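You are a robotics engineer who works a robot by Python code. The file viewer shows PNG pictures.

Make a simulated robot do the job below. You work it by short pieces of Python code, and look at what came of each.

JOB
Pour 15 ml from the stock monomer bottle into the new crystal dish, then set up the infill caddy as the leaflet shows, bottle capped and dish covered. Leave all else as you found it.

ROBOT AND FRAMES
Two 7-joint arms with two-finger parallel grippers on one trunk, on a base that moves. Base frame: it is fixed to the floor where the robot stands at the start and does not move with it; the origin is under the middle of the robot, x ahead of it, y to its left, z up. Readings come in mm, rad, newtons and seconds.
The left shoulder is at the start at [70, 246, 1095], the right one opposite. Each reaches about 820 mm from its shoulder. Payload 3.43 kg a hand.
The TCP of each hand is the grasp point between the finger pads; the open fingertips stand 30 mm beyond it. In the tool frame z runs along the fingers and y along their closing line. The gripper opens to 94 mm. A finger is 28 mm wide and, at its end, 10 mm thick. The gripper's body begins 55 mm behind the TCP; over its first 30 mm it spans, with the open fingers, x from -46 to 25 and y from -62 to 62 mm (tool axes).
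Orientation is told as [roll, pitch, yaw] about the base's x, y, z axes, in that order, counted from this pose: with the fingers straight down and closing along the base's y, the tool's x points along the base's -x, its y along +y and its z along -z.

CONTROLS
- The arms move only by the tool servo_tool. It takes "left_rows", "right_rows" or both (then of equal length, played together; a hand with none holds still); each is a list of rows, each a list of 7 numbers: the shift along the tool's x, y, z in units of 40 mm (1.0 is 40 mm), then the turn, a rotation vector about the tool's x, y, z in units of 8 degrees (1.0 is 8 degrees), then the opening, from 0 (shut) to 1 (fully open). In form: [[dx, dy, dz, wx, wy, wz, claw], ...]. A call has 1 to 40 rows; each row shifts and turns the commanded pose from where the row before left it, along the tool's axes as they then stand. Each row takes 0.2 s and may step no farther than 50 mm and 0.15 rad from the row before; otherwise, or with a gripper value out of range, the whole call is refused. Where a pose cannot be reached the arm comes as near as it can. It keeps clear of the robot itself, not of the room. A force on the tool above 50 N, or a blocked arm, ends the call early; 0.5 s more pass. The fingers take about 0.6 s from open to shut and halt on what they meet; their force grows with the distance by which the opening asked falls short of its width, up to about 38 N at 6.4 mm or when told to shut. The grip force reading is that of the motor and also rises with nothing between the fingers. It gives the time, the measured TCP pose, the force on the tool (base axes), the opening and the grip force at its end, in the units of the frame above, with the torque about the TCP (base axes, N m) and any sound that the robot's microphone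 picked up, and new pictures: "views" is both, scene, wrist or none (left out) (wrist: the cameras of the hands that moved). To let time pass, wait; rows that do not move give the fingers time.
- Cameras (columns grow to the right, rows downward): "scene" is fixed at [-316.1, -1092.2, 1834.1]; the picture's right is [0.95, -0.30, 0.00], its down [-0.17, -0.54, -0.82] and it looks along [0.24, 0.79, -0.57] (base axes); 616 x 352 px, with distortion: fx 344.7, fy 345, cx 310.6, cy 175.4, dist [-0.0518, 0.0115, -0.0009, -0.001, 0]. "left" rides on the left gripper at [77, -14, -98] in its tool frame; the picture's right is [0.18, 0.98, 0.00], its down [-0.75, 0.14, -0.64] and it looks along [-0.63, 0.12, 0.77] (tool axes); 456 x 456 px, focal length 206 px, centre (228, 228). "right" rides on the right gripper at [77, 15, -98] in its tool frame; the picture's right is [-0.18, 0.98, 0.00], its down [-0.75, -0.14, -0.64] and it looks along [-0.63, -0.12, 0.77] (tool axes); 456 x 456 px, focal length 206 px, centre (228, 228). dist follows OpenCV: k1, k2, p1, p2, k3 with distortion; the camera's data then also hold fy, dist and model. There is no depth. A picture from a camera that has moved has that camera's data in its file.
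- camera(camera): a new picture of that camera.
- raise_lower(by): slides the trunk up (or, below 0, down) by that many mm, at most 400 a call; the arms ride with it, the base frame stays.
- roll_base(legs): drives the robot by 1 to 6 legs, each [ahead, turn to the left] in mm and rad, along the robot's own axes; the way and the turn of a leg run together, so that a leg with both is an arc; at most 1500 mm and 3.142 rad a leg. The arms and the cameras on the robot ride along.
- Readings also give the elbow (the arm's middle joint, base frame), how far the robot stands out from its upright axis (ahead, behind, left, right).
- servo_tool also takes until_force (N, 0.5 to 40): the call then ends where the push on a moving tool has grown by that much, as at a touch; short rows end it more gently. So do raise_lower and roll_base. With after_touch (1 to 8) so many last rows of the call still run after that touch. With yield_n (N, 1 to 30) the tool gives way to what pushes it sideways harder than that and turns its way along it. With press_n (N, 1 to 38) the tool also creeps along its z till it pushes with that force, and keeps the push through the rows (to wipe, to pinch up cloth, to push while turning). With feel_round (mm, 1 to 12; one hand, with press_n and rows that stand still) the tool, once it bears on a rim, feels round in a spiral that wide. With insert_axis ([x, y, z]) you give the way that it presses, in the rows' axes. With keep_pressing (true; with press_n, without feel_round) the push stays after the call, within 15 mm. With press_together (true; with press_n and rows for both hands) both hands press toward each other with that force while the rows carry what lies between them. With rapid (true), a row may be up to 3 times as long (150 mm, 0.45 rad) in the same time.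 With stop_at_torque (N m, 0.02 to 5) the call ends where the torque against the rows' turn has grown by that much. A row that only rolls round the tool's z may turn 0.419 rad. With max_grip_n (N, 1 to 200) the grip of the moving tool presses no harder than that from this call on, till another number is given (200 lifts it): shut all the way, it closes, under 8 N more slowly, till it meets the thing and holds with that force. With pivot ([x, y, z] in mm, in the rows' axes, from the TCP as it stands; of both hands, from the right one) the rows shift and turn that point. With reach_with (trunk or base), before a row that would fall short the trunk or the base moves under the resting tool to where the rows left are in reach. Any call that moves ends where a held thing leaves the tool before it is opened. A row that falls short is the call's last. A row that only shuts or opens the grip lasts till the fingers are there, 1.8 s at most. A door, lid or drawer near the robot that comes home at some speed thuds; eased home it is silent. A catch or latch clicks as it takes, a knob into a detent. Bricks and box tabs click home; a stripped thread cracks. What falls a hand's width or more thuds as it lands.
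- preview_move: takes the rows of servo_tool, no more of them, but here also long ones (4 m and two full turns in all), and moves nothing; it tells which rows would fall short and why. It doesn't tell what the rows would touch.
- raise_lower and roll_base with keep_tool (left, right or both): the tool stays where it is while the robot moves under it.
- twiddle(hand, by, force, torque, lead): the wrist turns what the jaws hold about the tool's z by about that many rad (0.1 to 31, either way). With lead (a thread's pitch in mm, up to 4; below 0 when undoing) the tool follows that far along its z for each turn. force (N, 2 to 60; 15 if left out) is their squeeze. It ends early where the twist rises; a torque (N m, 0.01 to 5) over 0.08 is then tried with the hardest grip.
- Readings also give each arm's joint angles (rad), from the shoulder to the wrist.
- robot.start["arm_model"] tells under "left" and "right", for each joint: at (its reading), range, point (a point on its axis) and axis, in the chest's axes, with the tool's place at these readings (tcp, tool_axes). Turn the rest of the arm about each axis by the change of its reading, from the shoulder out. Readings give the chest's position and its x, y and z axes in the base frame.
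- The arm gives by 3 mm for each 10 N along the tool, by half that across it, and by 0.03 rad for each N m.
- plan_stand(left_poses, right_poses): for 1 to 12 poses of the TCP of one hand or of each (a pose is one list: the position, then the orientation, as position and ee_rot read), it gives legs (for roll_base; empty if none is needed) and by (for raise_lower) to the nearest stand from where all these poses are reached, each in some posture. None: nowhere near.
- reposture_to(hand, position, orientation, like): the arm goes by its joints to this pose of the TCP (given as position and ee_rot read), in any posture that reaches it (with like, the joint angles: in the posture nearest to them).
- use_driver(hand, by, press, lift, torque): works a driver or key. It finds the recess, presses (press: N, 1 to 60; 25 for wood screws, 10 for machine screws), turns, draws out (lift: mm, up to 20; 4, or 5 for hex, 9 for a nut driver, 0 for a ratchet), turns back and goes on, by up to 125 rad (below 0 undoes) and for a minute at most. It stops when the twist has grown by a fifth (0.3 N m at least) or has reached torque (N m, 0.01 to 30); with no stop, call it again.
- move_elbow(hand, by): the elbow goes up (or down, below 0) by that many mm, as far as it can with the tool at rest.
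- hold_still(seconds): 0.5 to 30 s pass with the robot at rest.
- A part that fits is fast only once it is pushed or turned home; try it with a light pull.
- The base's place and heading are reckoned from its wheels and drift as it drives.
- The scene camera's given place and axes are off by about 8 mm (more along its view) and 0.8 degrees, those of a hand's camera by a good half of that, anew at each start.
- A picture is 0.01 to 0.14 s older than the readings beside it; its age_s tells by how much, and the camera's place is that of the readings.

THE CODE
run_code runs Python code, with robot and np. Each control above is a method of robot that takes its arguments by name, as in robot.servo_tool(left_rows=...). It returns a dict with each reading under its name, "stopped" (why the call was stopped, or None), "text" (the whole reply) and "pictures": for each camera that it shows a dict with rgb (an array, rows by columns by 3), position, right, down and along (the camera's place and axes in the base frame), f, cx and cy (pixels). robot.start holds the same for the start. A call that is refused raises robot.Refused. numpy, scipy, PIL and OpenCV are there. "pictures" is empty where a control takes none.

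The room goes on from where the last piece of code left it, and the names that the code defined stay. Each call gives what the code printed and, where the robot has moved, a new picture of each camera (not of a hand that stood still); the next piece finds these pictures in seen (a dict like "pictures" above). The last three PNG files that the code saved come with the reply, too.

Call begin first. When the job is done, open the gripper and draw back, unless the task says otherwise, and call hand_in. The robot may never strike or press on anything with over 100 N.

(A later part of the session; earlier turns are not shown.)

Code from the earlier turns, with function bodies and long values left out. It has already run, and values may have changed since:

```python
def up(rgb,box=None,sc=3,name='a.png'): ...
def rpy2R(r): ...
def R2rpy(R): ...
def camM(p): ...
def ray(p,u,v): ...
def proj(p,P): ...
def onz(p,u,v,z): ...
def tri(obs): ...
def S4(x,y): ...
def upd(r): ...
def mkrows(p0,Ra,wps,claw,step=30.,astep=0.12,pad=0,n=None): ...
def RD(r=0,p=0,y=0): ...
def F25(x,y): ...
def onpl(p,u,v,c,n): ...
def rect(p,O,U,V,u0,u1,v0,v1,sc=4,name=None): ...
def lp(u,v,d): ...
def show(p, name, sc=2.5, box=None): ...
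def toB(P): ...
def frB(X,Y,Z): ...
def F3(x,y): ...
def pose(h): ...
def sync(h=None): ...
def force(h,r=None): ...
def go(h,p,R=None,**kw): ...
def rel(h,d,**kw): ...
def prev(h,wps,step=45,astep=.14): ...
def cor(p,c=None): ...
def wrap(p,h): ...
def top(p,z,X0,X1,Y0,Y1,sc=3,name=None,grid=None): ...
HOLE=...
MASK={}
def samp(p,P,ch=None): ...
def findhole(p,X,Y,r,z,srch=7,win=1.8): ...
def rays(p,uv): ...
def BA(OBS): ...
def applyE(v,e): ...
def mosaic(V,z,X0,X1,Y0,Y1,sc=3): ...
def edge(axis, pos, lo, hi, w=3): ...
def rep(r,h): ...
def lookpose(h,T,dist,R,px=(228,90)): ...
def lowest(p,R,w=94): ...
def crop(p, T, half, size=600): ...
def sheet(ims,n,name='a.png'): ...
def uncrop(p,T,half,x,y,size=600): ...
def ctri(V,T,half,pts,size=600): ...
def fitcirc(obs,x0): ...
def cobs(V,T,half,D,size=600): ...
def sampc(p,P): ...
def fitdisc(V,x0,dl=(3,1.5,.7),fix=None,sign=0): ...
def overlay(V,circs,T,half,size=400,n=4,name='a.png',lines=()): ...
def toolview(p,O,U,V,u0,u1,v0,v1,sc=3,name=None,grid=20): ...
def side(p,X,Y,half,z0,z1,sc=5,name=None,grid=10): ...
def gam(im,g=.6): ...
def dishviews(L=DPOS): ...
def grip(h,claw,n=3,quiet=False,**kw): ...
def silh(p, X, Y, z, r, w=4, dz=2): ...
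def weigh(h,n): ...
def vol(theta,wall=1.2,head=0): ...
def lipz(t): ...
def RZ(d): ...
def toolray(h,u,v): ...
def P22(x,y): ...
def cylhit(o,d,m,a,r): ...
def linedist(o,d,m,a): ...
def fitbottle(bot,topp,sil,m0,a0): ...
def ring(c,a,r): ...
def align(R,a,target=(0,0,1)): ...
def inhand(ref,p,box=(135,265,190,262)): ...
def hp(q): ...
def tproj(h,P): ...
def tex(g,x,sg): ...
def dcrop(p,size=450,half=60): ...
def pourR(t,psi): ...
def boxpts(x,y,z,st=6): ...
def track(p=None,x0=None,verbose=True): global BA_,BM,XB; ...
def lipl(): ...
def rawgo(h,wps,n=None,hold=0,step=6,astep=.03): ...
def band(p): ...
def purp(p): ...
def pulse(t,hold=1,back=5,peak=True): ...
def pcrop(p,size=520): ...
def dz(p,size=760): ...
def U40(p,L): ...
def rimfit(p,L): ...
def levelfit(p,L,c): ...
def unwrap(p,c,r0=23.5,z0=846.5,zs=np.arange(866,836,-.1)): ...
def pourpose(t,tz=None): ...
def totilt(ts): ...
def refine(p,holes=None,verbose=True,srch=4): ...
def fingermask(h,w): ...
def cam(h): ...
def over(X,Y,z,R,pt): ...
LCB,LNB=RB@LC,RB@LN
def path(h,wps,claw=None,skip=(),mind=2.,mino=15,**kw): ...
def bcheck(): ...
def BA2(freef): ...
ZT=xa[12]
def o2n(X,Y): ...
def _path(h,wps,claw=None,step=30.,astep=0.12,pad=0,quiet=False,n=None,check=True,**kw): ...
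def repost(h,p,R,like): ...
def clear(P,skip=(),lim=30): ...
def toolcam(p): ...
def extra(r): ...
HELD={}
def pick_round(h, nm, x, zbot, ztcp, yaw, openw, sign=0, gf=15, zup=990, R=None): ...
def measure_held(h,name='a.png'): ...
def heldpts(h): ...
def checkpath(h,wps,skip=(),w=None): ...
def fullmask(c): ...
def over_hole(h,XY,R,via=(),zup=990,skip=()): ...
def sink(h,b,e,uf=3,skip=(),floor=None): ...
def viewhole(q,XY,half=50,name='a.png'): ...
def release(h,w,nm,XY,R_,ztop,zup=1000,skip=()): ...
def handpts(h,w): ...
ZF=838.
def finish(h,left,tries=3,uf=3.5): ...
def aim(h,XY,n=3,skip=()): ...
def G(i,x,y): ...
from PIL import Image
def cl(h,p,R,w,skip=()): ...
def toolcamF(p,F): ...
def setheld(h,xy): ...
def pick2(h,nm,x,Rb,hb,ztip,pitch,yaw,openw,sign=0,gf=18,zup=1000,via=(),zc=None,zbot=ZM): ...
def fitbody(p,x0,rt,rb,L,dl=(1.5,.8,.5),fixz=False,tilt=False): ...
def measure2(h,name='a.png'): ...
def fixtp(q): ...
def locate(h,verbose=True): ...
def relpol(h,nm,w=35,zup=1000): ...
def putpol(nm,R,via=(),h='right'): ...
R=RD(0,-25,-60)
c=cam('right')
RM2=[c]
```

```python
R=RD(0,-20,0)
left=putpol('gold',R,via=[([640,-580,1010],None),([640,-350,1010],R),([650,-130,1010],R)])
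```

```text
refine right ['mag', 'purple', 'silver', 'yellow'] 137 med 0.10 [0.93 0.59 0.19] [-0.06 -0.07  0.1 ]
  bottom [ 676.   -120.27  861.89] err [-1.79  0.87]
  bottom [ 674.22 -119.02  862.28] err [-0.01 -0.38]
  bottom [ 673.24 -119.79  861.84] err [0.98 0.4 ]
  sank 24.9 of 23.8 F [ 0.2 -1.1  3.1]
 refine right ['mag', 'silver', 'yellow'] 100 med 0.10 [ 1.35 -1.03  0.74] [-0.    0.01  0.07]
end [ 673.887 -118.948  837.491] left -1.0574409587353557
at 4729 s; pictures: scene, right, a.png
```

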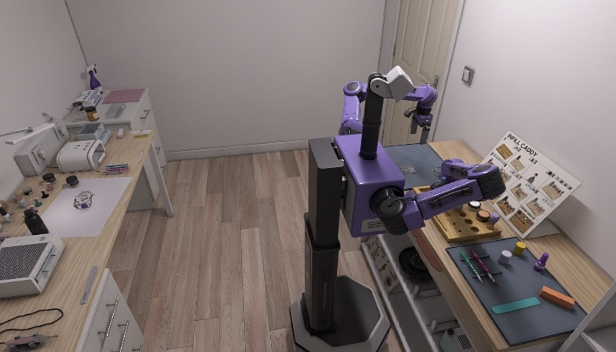

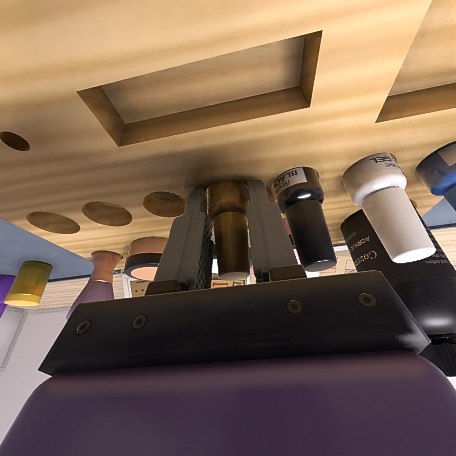

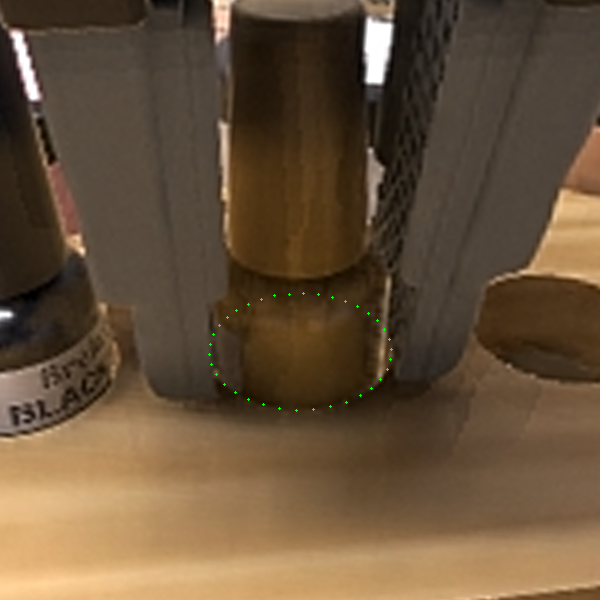

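```python
relpol('right','gold',34)
tc=pick2('right','purple',[804.9,-480.9,916.1,8.9],14.8,42,864,-10,-10,50,via=[([650,-160,1010],None),([700,-400,1010],RD(0,-10,-10))])
```

```text
near {'black': 4.6, 'blackc': 4.6}
seen at [ 804.61 -480.27  916.1     8.9 ] 10.65 was [ 804.9 -480.9  916.1    8.9]
t=4743.8 right p=[ 799.5 -478.2  893.3] rpy=[-0.1 -9.9 -9.8] F=[ 0.7 -0.5  0.1] M=[ 0.01 -0.03  0.02] w=27.5 g=19.0 el=[ 452. -563. 1151.] 
in hand [ 5.45  0.57 24.33  0.  ] 22.33 expected [ 4.99 -0.7  22.75] w 27.5
at 4746 s; pictures: scene, right, b.png, a.png
```

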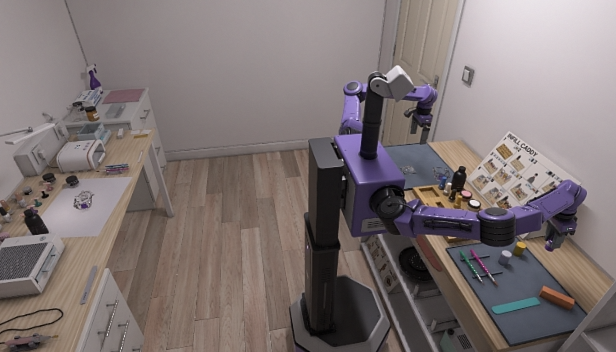

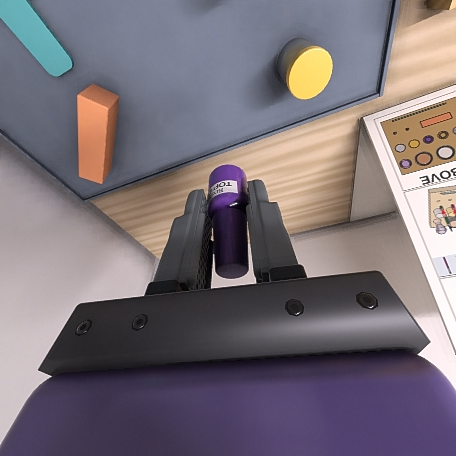

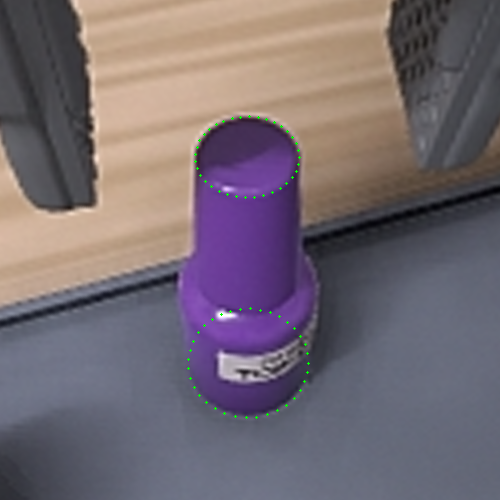

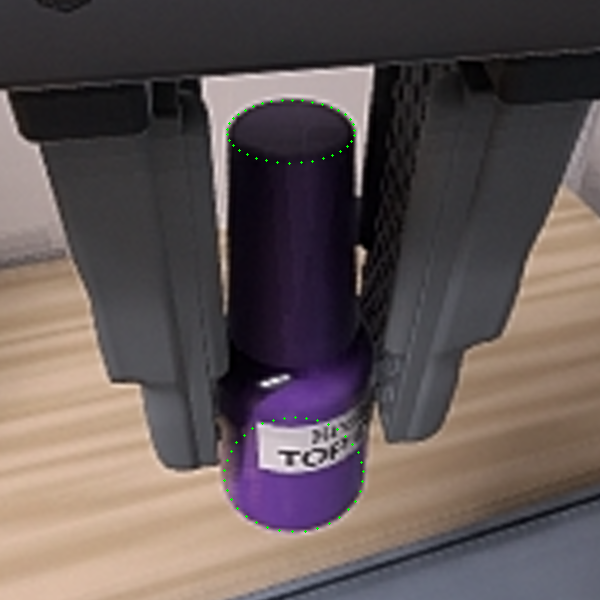

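```python
R=RD(0,-10,0)
left=putpol('purple',R,via=[([690,-400,1010],None),([650,-200,1010],R)])
```

```text
refine right ['green', 'mag', 'silver', 'yellow'] 134 med 0.10 [ 0.44 -0.89 -0.88] [0.07 0.04 0.04]
  bottom [ 675.37 -165.11  862.79] err [-1.29 -1.02]
  bottom [ 674.22 -165.85  862.21] err [-0.14 -0.27]
  bottom [ 674.17 -166.73  862.09] err [-0.1   0.61]
t=4758.9 right p=[ 666.7 -167.3  893.7] rpy=[  0.1 -10.    0.1] F=[-0.  -0.6  0.3] M=[-0.03 -0.02  0.01] w=27.5 g=18.6 el=[ 503. -450. 1210.] STOP: stopped in row 18 (right hand): the force on the tool changed by as much as was asked; the commanded pose now lies on the row's line, as far along as the tool got
  sank 24.8 of 24.1 F [ 0.1 -0.   0.4]
 refine right ['green', 'mag', 'silver'] 108 med 0.10 [ 0.02 -0.78  0.26] [-0.01  0.04  0.06]
end [ 673.378 -166.736  837.417] left -0.7125902731452243
at 4760 s; pictures: scene, right, a.png
```

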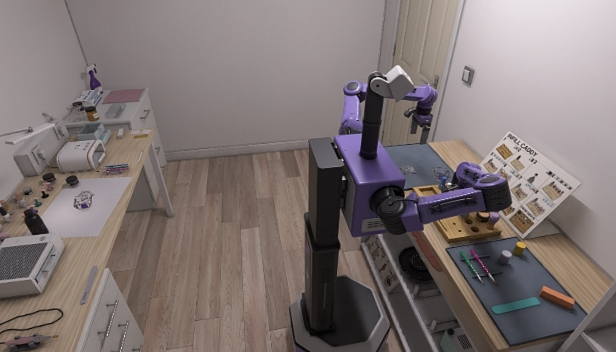

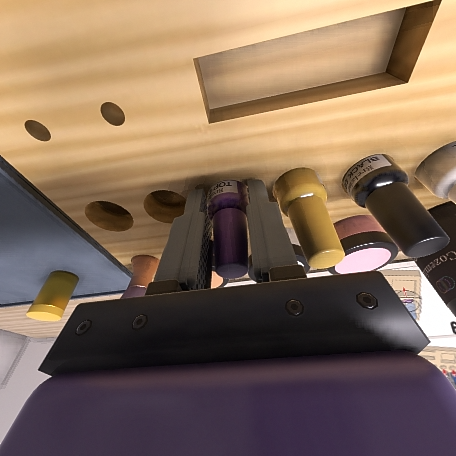

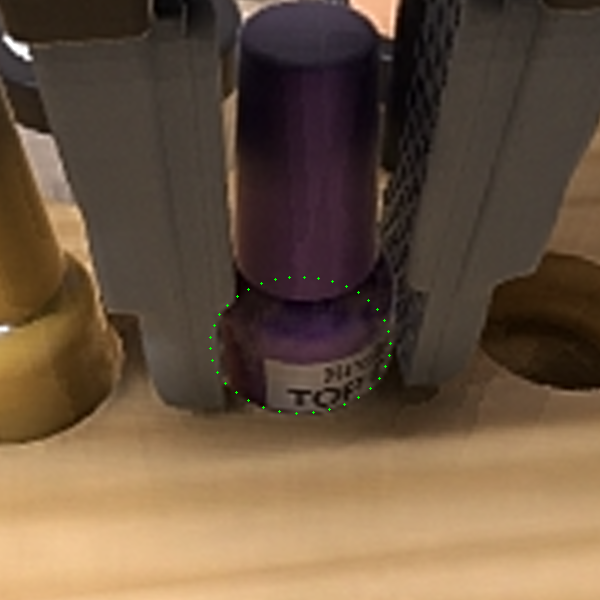

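```python
relpol('right','purple',34)
tc=pick2('right','yellow',[776.3,-398.5,887.9,16.2],16.2,50,868,-10,-10,52,via=[([650,-200,1010],None),([700,-380,1010],RD(0,-10,-10))],zc=876,gf=15)
for yaw in (-45,-30,0,20,30,45):
    R=RD(0,-10,yaw);t=np.array([*HOLE['yellow'][:2],ZF])-R@HELD['right']['bot'];print(yaw,t.round(1),cl('right',t,R,38))
```

```text
near {'gold': 5.9, 'goldc': 5.9}
seen at [ 775.83 -399.08  887.9    16.2 ] 8.54 was [ 776.3 -398.5  887.9   16.2]
t=4772.6 right p=[ 773.3 -398.7  897.8] rpy=[  0.1 -10.  -10. ] F=[ 0.2  0.8 -0.7] M=[ 0.02 -0.03  0.01] w=31.1 g=12.7 el=[ 459. -550. 1170.] 
in hand [ 5.    0.39 -9.07  0.  ] 14.39 expected [ 3.09  0.04 -9.76] w 31.1
-45 [ 670.1 -209.6  898.2] {'tan': 10.3, 'purple': 2.5, 'purplec': -0.2, 'caddy': 7.2}
-30 [ 669.4 -210.7  898.2] {'tan': 15.2, 'purple': -0.8, 'purplec': -3.0, 'caddy': 7.2}
0 [ 668.9 -213.2  898.2] {'purple': 3.1, 'purplec': 3.1, 'caddy': 7.2}
20 [ 669.4 -214.9  898.2] {'purple': 0.4, 'purplec': 2.0, 'caddy': 7.2}
30 [ 669.8 -215.7  898.2] {'tan': 21.2, 'purple': 0.1, 'purplec': 4.1, 'caddy': 7.2}
45 [ 670.7 -216.6  898.2] {'tan': 14.1, 'purple': 4.6, 'purplec': 8.6, 'caddy': 7.2}
at 4775 s; pictures: scene, right, b.png, a.png
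```

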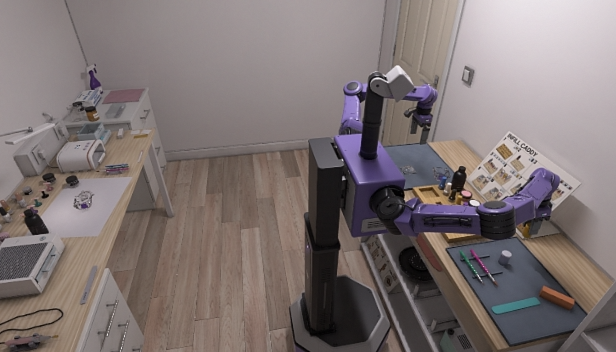

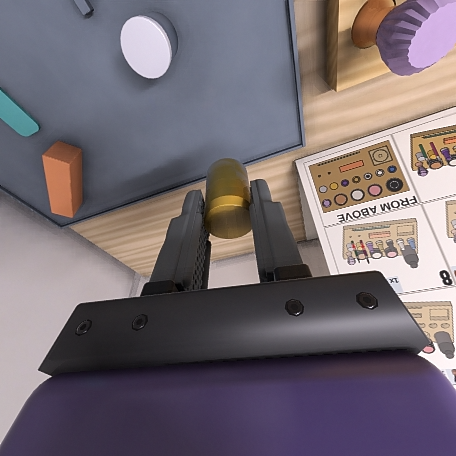

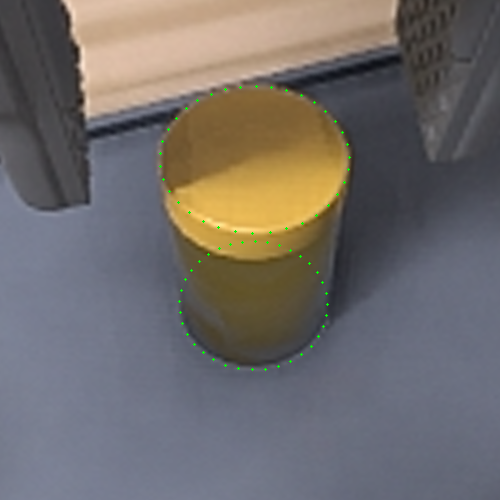

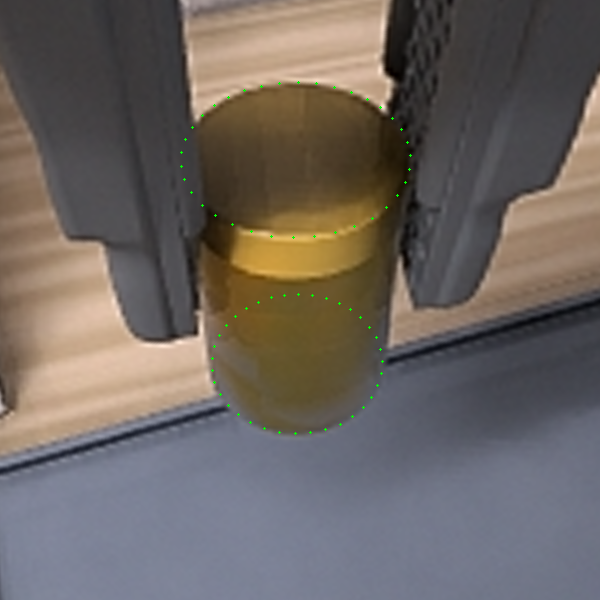

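```python
R=RD(0,-10,52);t=np.array([*HOLE['yellow'][:2],ZF])-R@HELD['right']['bot'];print(cl('right',t,R,38))
left=putpol('yellow',R,via=[([690,-340,1010],RD(0,-10,10)),([660,-230,1010],R)])
```

```text
{'tan': 11.5, 'purple': 7.9, 'purplec': 11.9, 'caddy': 7.2}
 refine right ['green', 'mag', 'silver'] 108 med 0.10 [0.69 1.01 0.61] [ 0.02  0.   -0.02]
  bottom [ 675.19 -211.96  862.89] err [-1.25 -0.86]
  bottom [ 674.27 -212.77  863.44] err [-0.34 -0.06]
  bottom [ 673.51 -212.51  862.26] err [ 0.42 -0.31]
  sank 25.7 of 24.3 F [0.1 0.  2.7]
 refine right ['green', 'mag', 'silver'] 105 med 0.10 [-0.24 -0.62  0.28] [ 0.01 -0.   -0.04]
end [ 674.374 -212.644  836.765] left -1.4359724371505536
at 4788 s; pictures: scene, right, a.png
```

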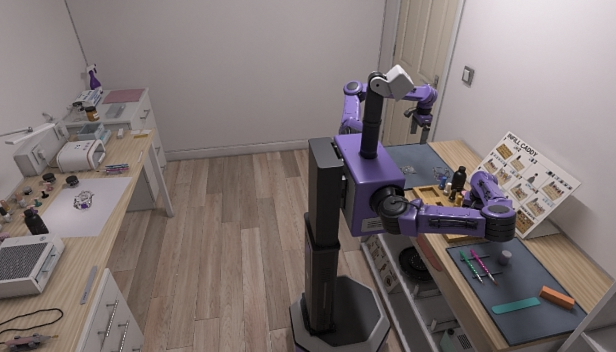

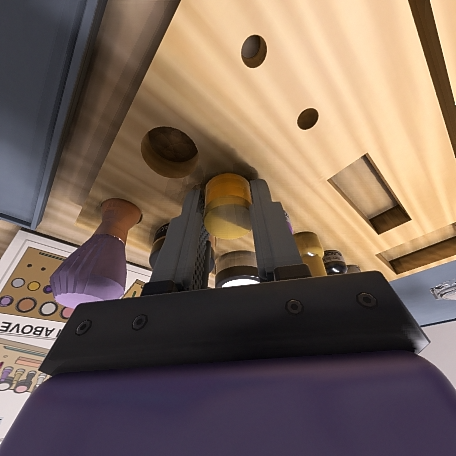

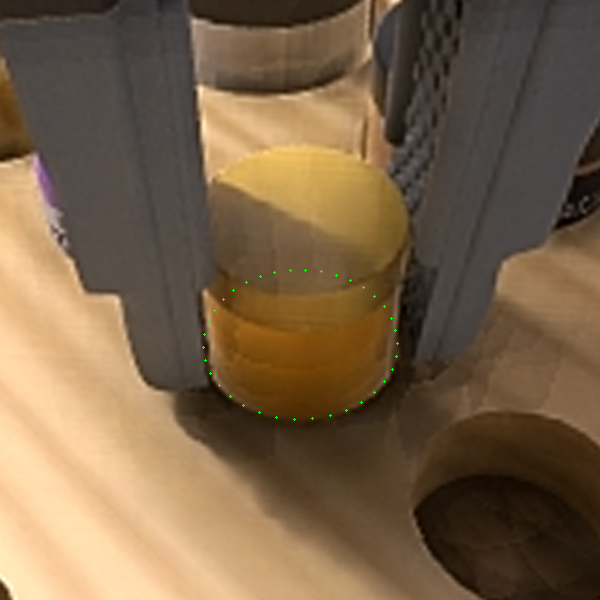

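```python
release('right',38,'yellow',HOLE['yellow'],16.6,889)
tc=pick2('right','silver',[692.7,-425.5,887.9,16.2],16.2,50,868,-10,10,52,via=[([670,-300,1010],None)],zc=876,gf=15)
RM2.append(cam('right'))
for yaw in (0,30,45,55,65):
    R=RD(0,-10,yaw);t=np.array([*HOLE['silver'][:2],ZF])-R@HELD['right']['bot'];print(yaw,t.round(1),cl('right',t,R,38))
```

```text
seen at [ 692.7  -425.46  887.9    16.2 ] 6.06 was [ 692.7 -425.5  887.9   16.2]
t=4799.8 right p=[ 688.  -425.4  896.8] rpy=[  0.2 -10.1  10. ] F=[-0.   0.1  0.6] M=[0.03 0.01 0.03] w=31.2 g=14.2 el=[ 381. -617. 1146.] 
in hand [  6.01   0.39 -10.08   0.  ] 14.24 expected [ 4.27 -0.49 -9.23] w 31.2
0 [ 667.7 -259.9  897.6] {'yellow': 1.5, 'caddy': 6.7}
30 [ 668.7 -262.9  897.6] {'duster': 24.6, 'yellow': -0.8, 'caddy': 6.7}
45 [ 669.8 -264.   897.6] {'duster': 18.8, 'yellow': 4.0, 'caddy': 6.7}
55 [ 670.6 -264.7  897.6] {'duster': 16.6, 'yellow': 8.8, 'caddy': 6.7}
65 [ 671.6 -265.1  897.6] {'duster': 14.3, 'yellow': 12.8, 'caddy': 6.7}
at 4802 s; pictures: scene, right, b.png, a.png
```

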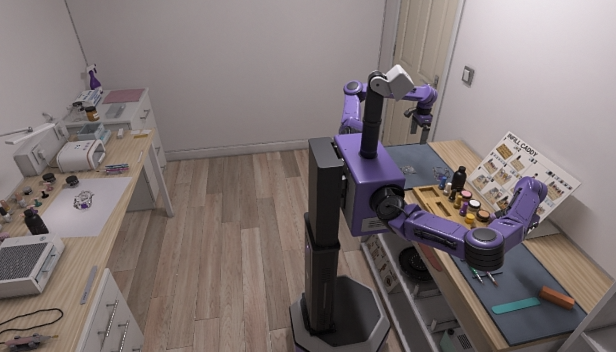

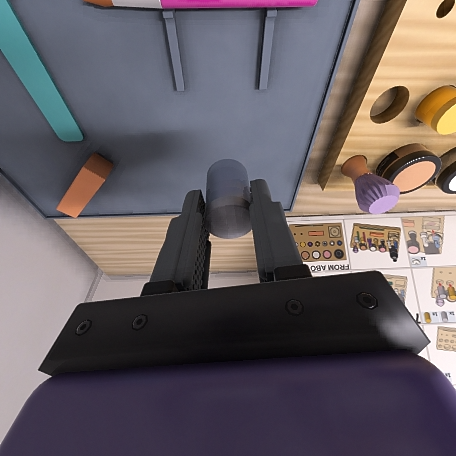

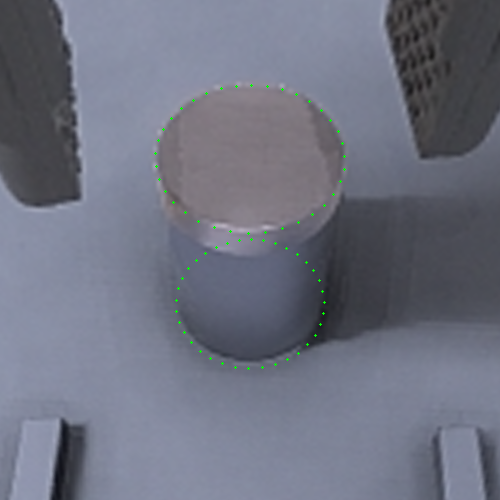

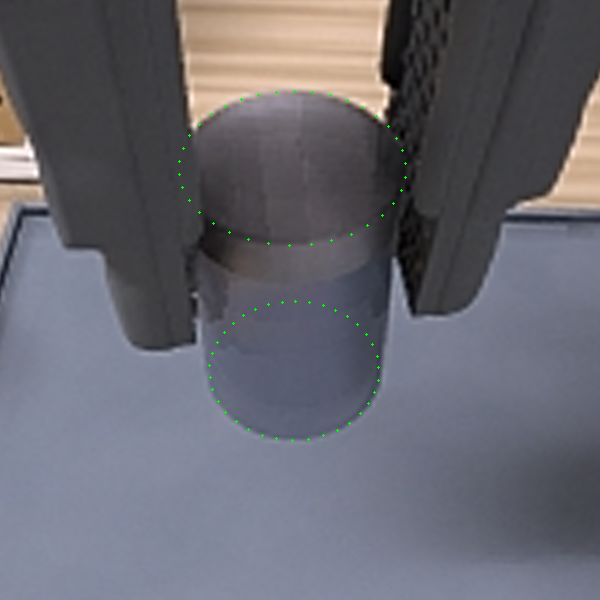

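```python
RM2.pop()
R=RD(0,-10,55)
left=putpol('silver',R,via=[([670,-330,1005],R)])
```

```text
refine right ['green', 'mag'] 72 med 0.08 [ 0.47  1.41 -0.78] [ 0.   -0.01  0.02]
  bottom [ 674.75 -257.81  861.43] err [-0.99 -1.72]
  bottom [ 673.56 -259.36  860.91] err [ 0.19 -0.16]
  bottom [ 673.56 -259.22  860.93] err [ 0.19 -0.3 ]
t=4810.9 right p=[ 669.1 -266.8  917.8] rpy=[  0.1 -10.1  54.8] F=[ 0.4 -0.7  0.7] M=[ 0.02 -0.05  0.03] w=31.2 g=14.7 el=[ 453. -558. 1166.] STOP: stopped in row 6 (right hand): the force on the tool changed by as much as was asked; the commanded pose now lies on the row's line, as far along as the tool got
  sank 2.3 of 22.9 F [-0.   0.   0.3]
t=4813.1 right p=[ 669.2 -266.6  917.7] rpy=[ -0.1 -10.1  54.8] F=[1.  0.3 0.2] M=[-0.02 -0.04  0.02] w=31.2 g=14.3 el=[ 455. -559. 1168.] STOP: stopped in row 4 (right hand): the force on the tool changed by as much as was asked; the commanded pose now lies on the row's line, as far along as the tool got
  left 20.5 F [ 0.  -0.   0.4]
t=4815.4 right p=[ 669.3 -266.5  917.6] rpy=[  0.  -10.1  54.8] F=[-0.7 -0.9  0.2] M=[ 0.01 -0.05 -0.02] w=31.2 g=14.7 el=[ 455. -559. 1168.] STOP: stopped in row 4 (right hand): the force on the tool changed by as much as was asked; the commanded pose now lies on the row's line, as far along as the tool got
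  left 20.4 F [0.2 0.  0.3]
t=4817.6 right p=[ 669.4 -266.4  917.5] rpy=[  0. -10.  55.] F=[ 0.1  0.4 -0.4] M=[-0.02  0.03  0.02] w=31.2 g=14.2 el=[ 455. -559. 1168.] STOP: stopped in row 3 (right hand): the force on the tool changed by as much as was asked; the commanded pose now lies on the row's line, as far along as the tool got
  left 20.4 F [-0.2  0.5  0.7]
 refine right ['green', 'mag'] 72 med 0.09 [-0.04  0.35  1.09] [ 0.03  0.   -0.06]
end [ 673.69  -260.249  857.423] left 20.428467088238904
at 4819 s; pictures: scene, right, a.png
```

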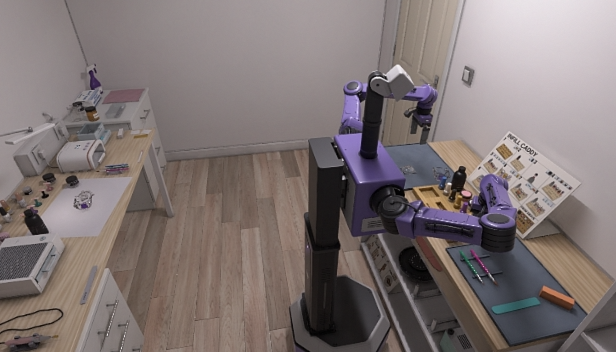

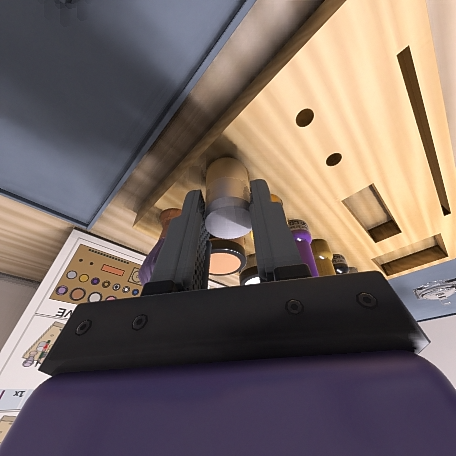

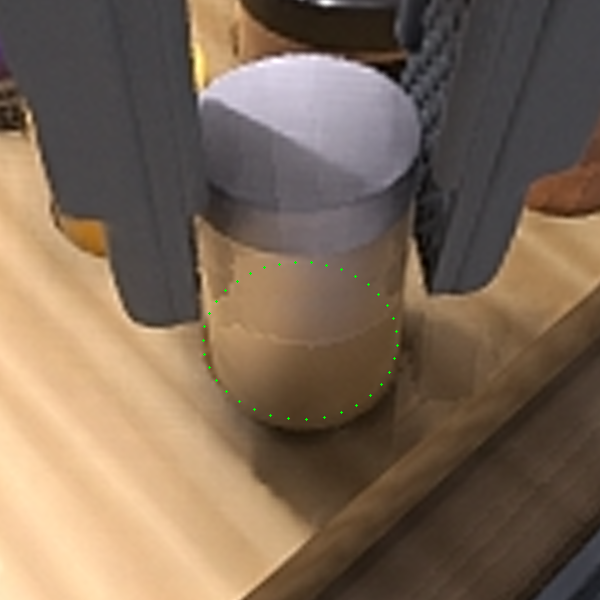

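```python
rel('right',[0,0,2],pad=3,quiet=True,skip=('caddy','held'))
q=locate('right');H=HELD['right'];b=q['tp_true']+q['tR_true']@H['bot'];print(b)
tc2=toolcamF(q,H['F']);m=MASK['right'].copy();MASK['right']=np.zeros_like(m)
y,s_=fitbody(tc2,[6,.4,-10],16.2,15.7,50.4);print(y,s_);MASK['right']=m
overlay([tc,tc2],[[6.01,.39,-10.08,16.2],[6.01,.39,-10.08-50.4,15.7]],[4,0,-35],40,600,2,'a.png')
overlay([q],[[*HOLE['silver'][:2],ZT,HOLE['silver'][2]],[*b,16.2]],[*HOLE['silver'][:2],ZT+3],25,700,1,'b.png')
```

```text
refine right ['green', 'mag'] 72 med 0.10 [0.62 1.24 0.04] [ 0.02 -0.    0.02]
[ 673.774 -260.332  859.265]
[ 2.78  1.81 -6.8   0.  ] 14.15
at 4820 s; pictures: scene, a.png, b.png
```

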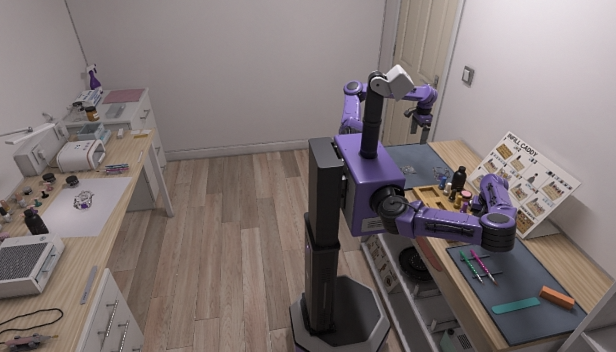

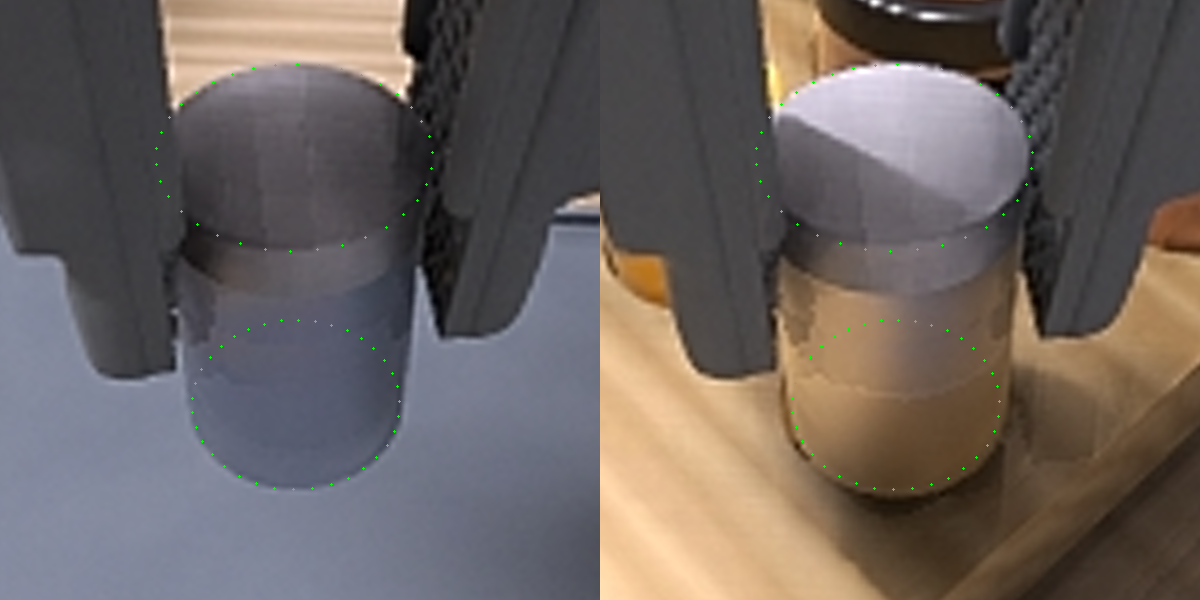

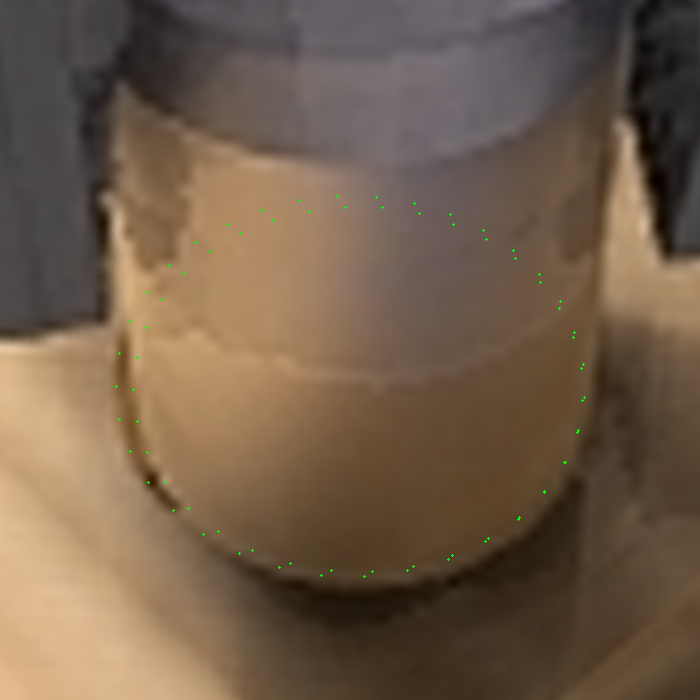

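```python
setheld('right',[4.7,.4])
rel('right',[0,0,1.5],pad=2,quiet=True,skip=('caddy','held'))
q,b,e=aim('right',HOLE['silver'],n=3,skip=('caddy','held'))
left=sink('right',b,e)
q=locate('right');viewhole(q,HOLE['silver']);print('end',q['tp_true']+q['tR_true']@HELD['right']['bot'],'left',left)
```

```text
refine right ['green', 'mag'] 72 med 0.09 [ 0.37  0.4  -0.01] [ 0.01 -0.01 -0.01]
  bottom [ 673.15 -261.41  860.02] err [0.6  1.89]
  bottom [ 673.1  -259.39  860.11] err [ 0.65 -0.14]
  bottom [ 674.09 -259.58  860.74] err [-0.34  0.06]
t=4826.0 right p=[ 669.  -265.5  897.3] rpy=[ -0.  -10.1  55. ] F=[-0.4  0.1  1. ] M=[ 0.01 -0.04  0.04] w=31.2 g=14.8 el=[ 456. -557. 1165.] STOP: stopped in row 17 (right hand): the force on the tool changed by as much as was asked; the commanded pose now lies on the row's line, as far along as the tool got
  sank 22.7 of 22.7 F [ 0.2 -0.1  0.9]
 refine right ['green', 'mag'] 72 med 0.10 [0.   0.87 0.11] [ 0.02  0.   -0.04]
end [ 673.609 -259.553  838.031] left 0.041316828644085035
at 4827 s; pictures: scene, right, a.png
```

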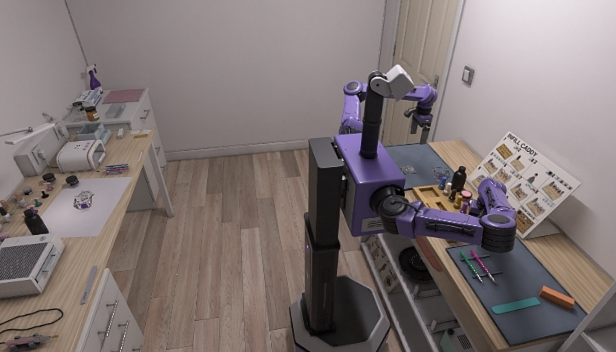

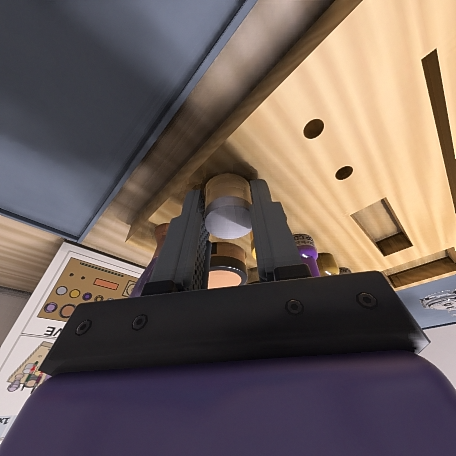

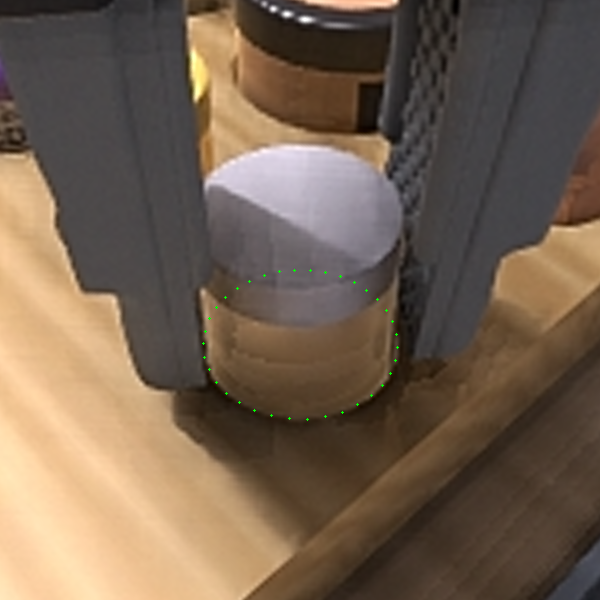

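```python
release('right',38,'silver',HOLE['silver'],16.6,889)
RM2=[]
for T,R,dist in [((620,-600,838),RD(0,0,-60),230),((765,-612,850),RD(0,-10,-50),210),((765,-612,850),RD(0,-25,0),220),((620,-600,838),RD(0,0,10),230),((580,-430,845),RD(0,10,0),220),((580,-430,845),RD(0,0,70),220)]:
    p,_=lookpose('right',T,dist,R);print(p.round(0),cl('right',p,R,38))
```

```text
[ 637. -652.  974.] {}
[ 779. -646.  974.] {'shelf': 21.5}
[ 761. -623.  987.] {}
[ 674. -601.  974.] {}
[ 655. -441.  960.] {}
[ 609. -383.  971.] {}
at 4831 s; pictures: scene, right
```

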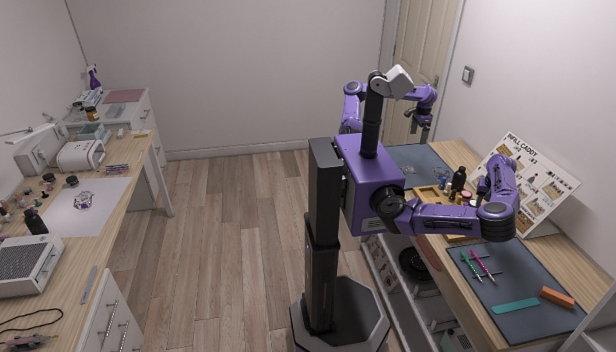

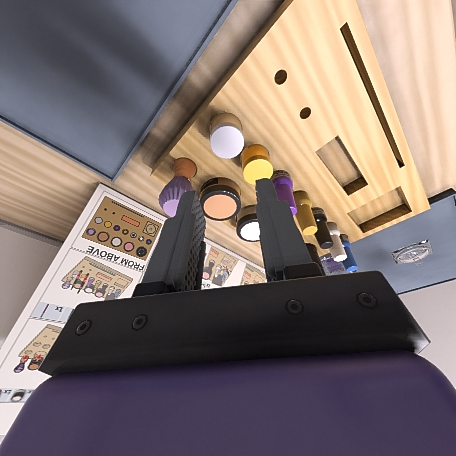

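```python
RM2=[]
for p,R in [((609,-383,975),RD(0,0,70)),((655,-441,965),RD(0,10,0)),((674,-601,974),RD(0,0,10)),((761,-615,987),RD(0,-25,0)),((775,-635,974),RD(0,-15,-50)),((637,-645,974),RD(0,0,-60)),((600,-490,965),RD(0,0,-60))]:
    go('right',p,R,claw=1,pad=3,quiet=True);RM2.append(cam('right'))
sheet([c['rgb'][::-1,::-1] for c in RM2],4,'a.png')
im=mosaic(RM2,840,500,850,-720,-300,3);Image.fromarray(im).save('b.png')
```

```text
at 4845 s; pictures: scene, right, a.png, b.png
```

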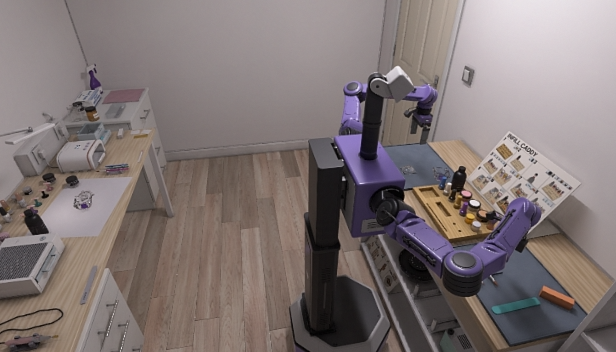

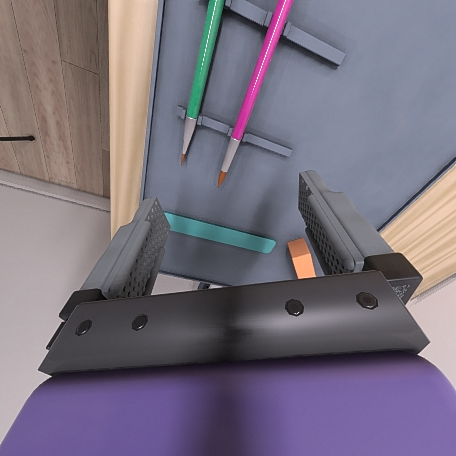

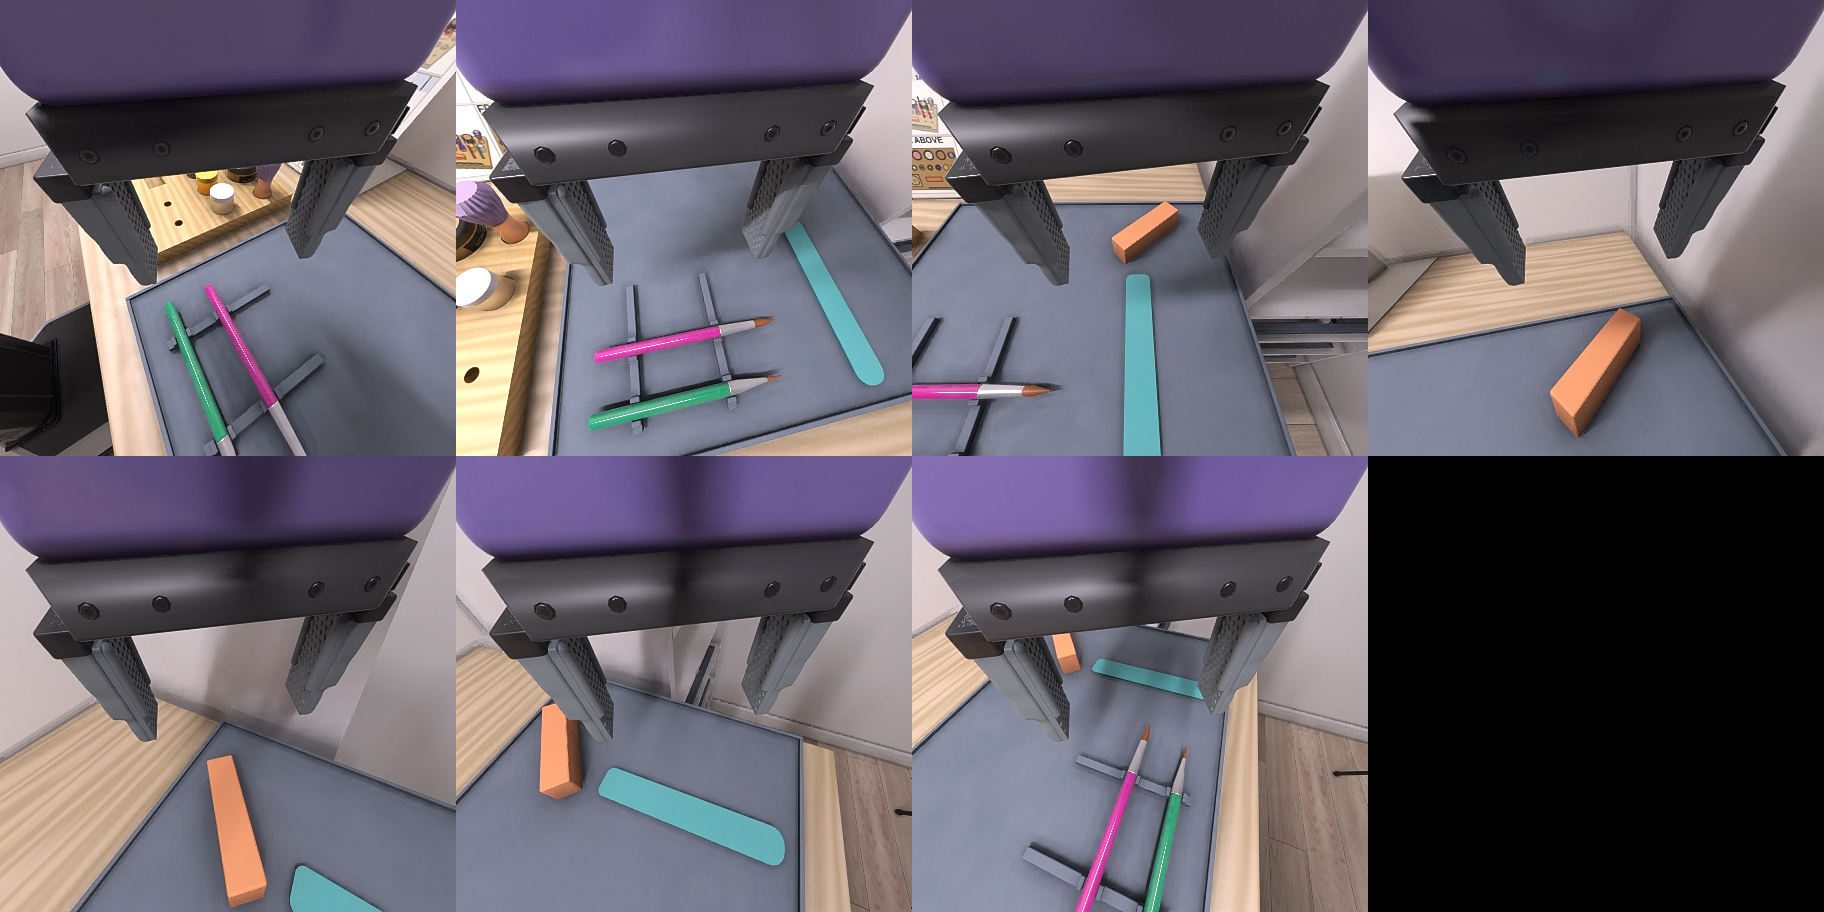

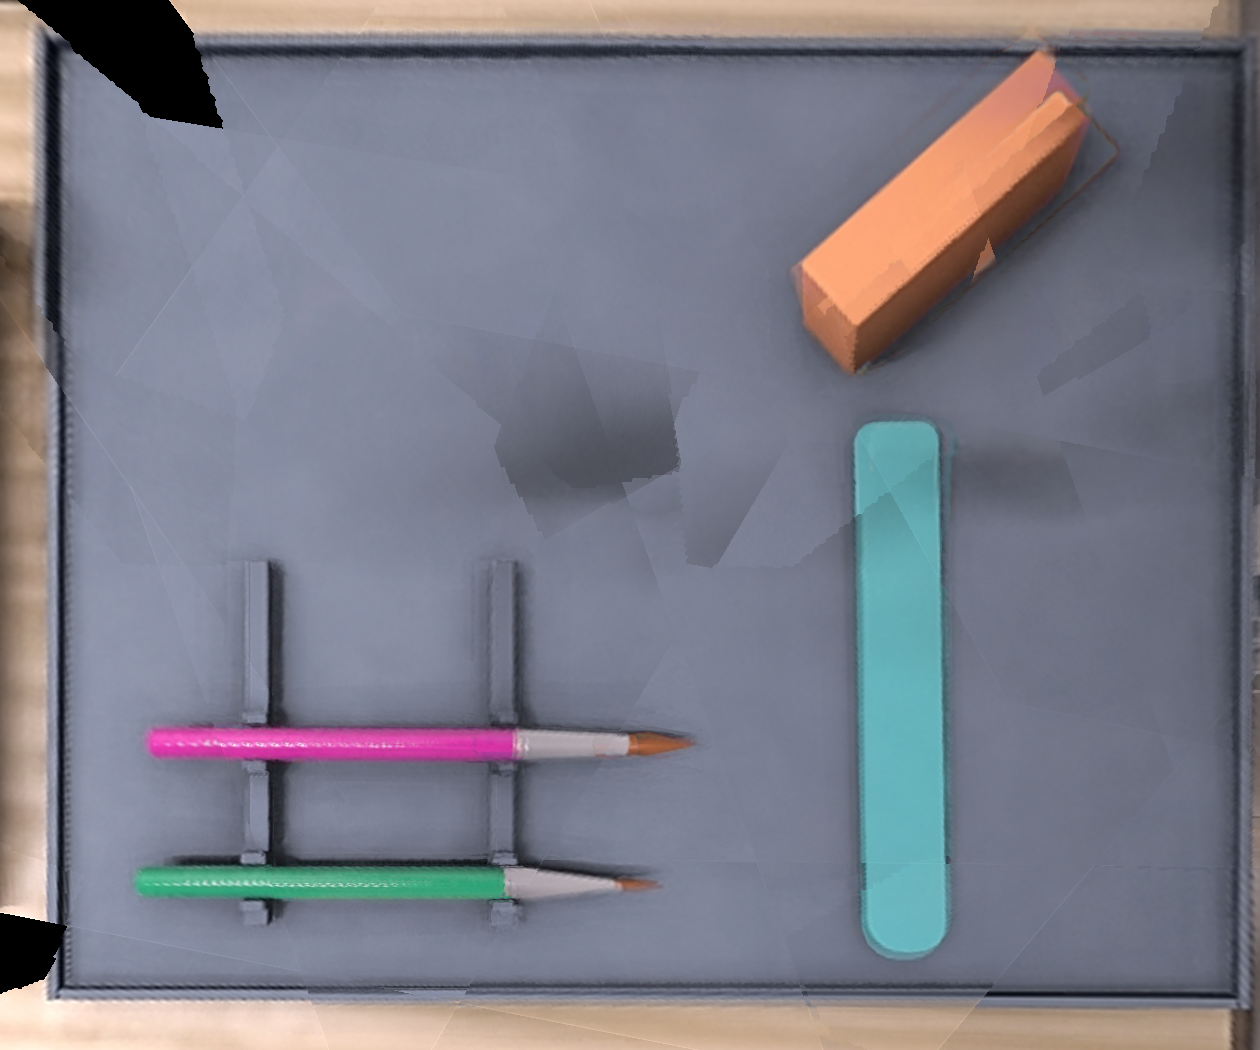

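```python
print(LCB,LNB)
go('right',(640,-400,1050),RD(0,-30,0),claw=1,pad=1,quiet=True)
go('right',(700,-230,1040),RD(0,-55,0),claw=1,pad=2,quiet=True)
c=cam('right');show(c,'a.png',2)
u=np.cross([0,0,1.],LNB);u/=np.linalg.norm(u);v=np.cross(u,LNB);print(u,v)
im=rect(c,LCB,u,v,-240,240,-180,180,3);Image.fromarray(im).save('b.png')
```

```text
[ 918.854 -175.654  958.449] [-0.867  0.001  0.498]
[-0.001 -1.     0.   ] [-0.498  0.    -0.867]
at 4850 s; pictures: scene, right, a.png, b.png
```

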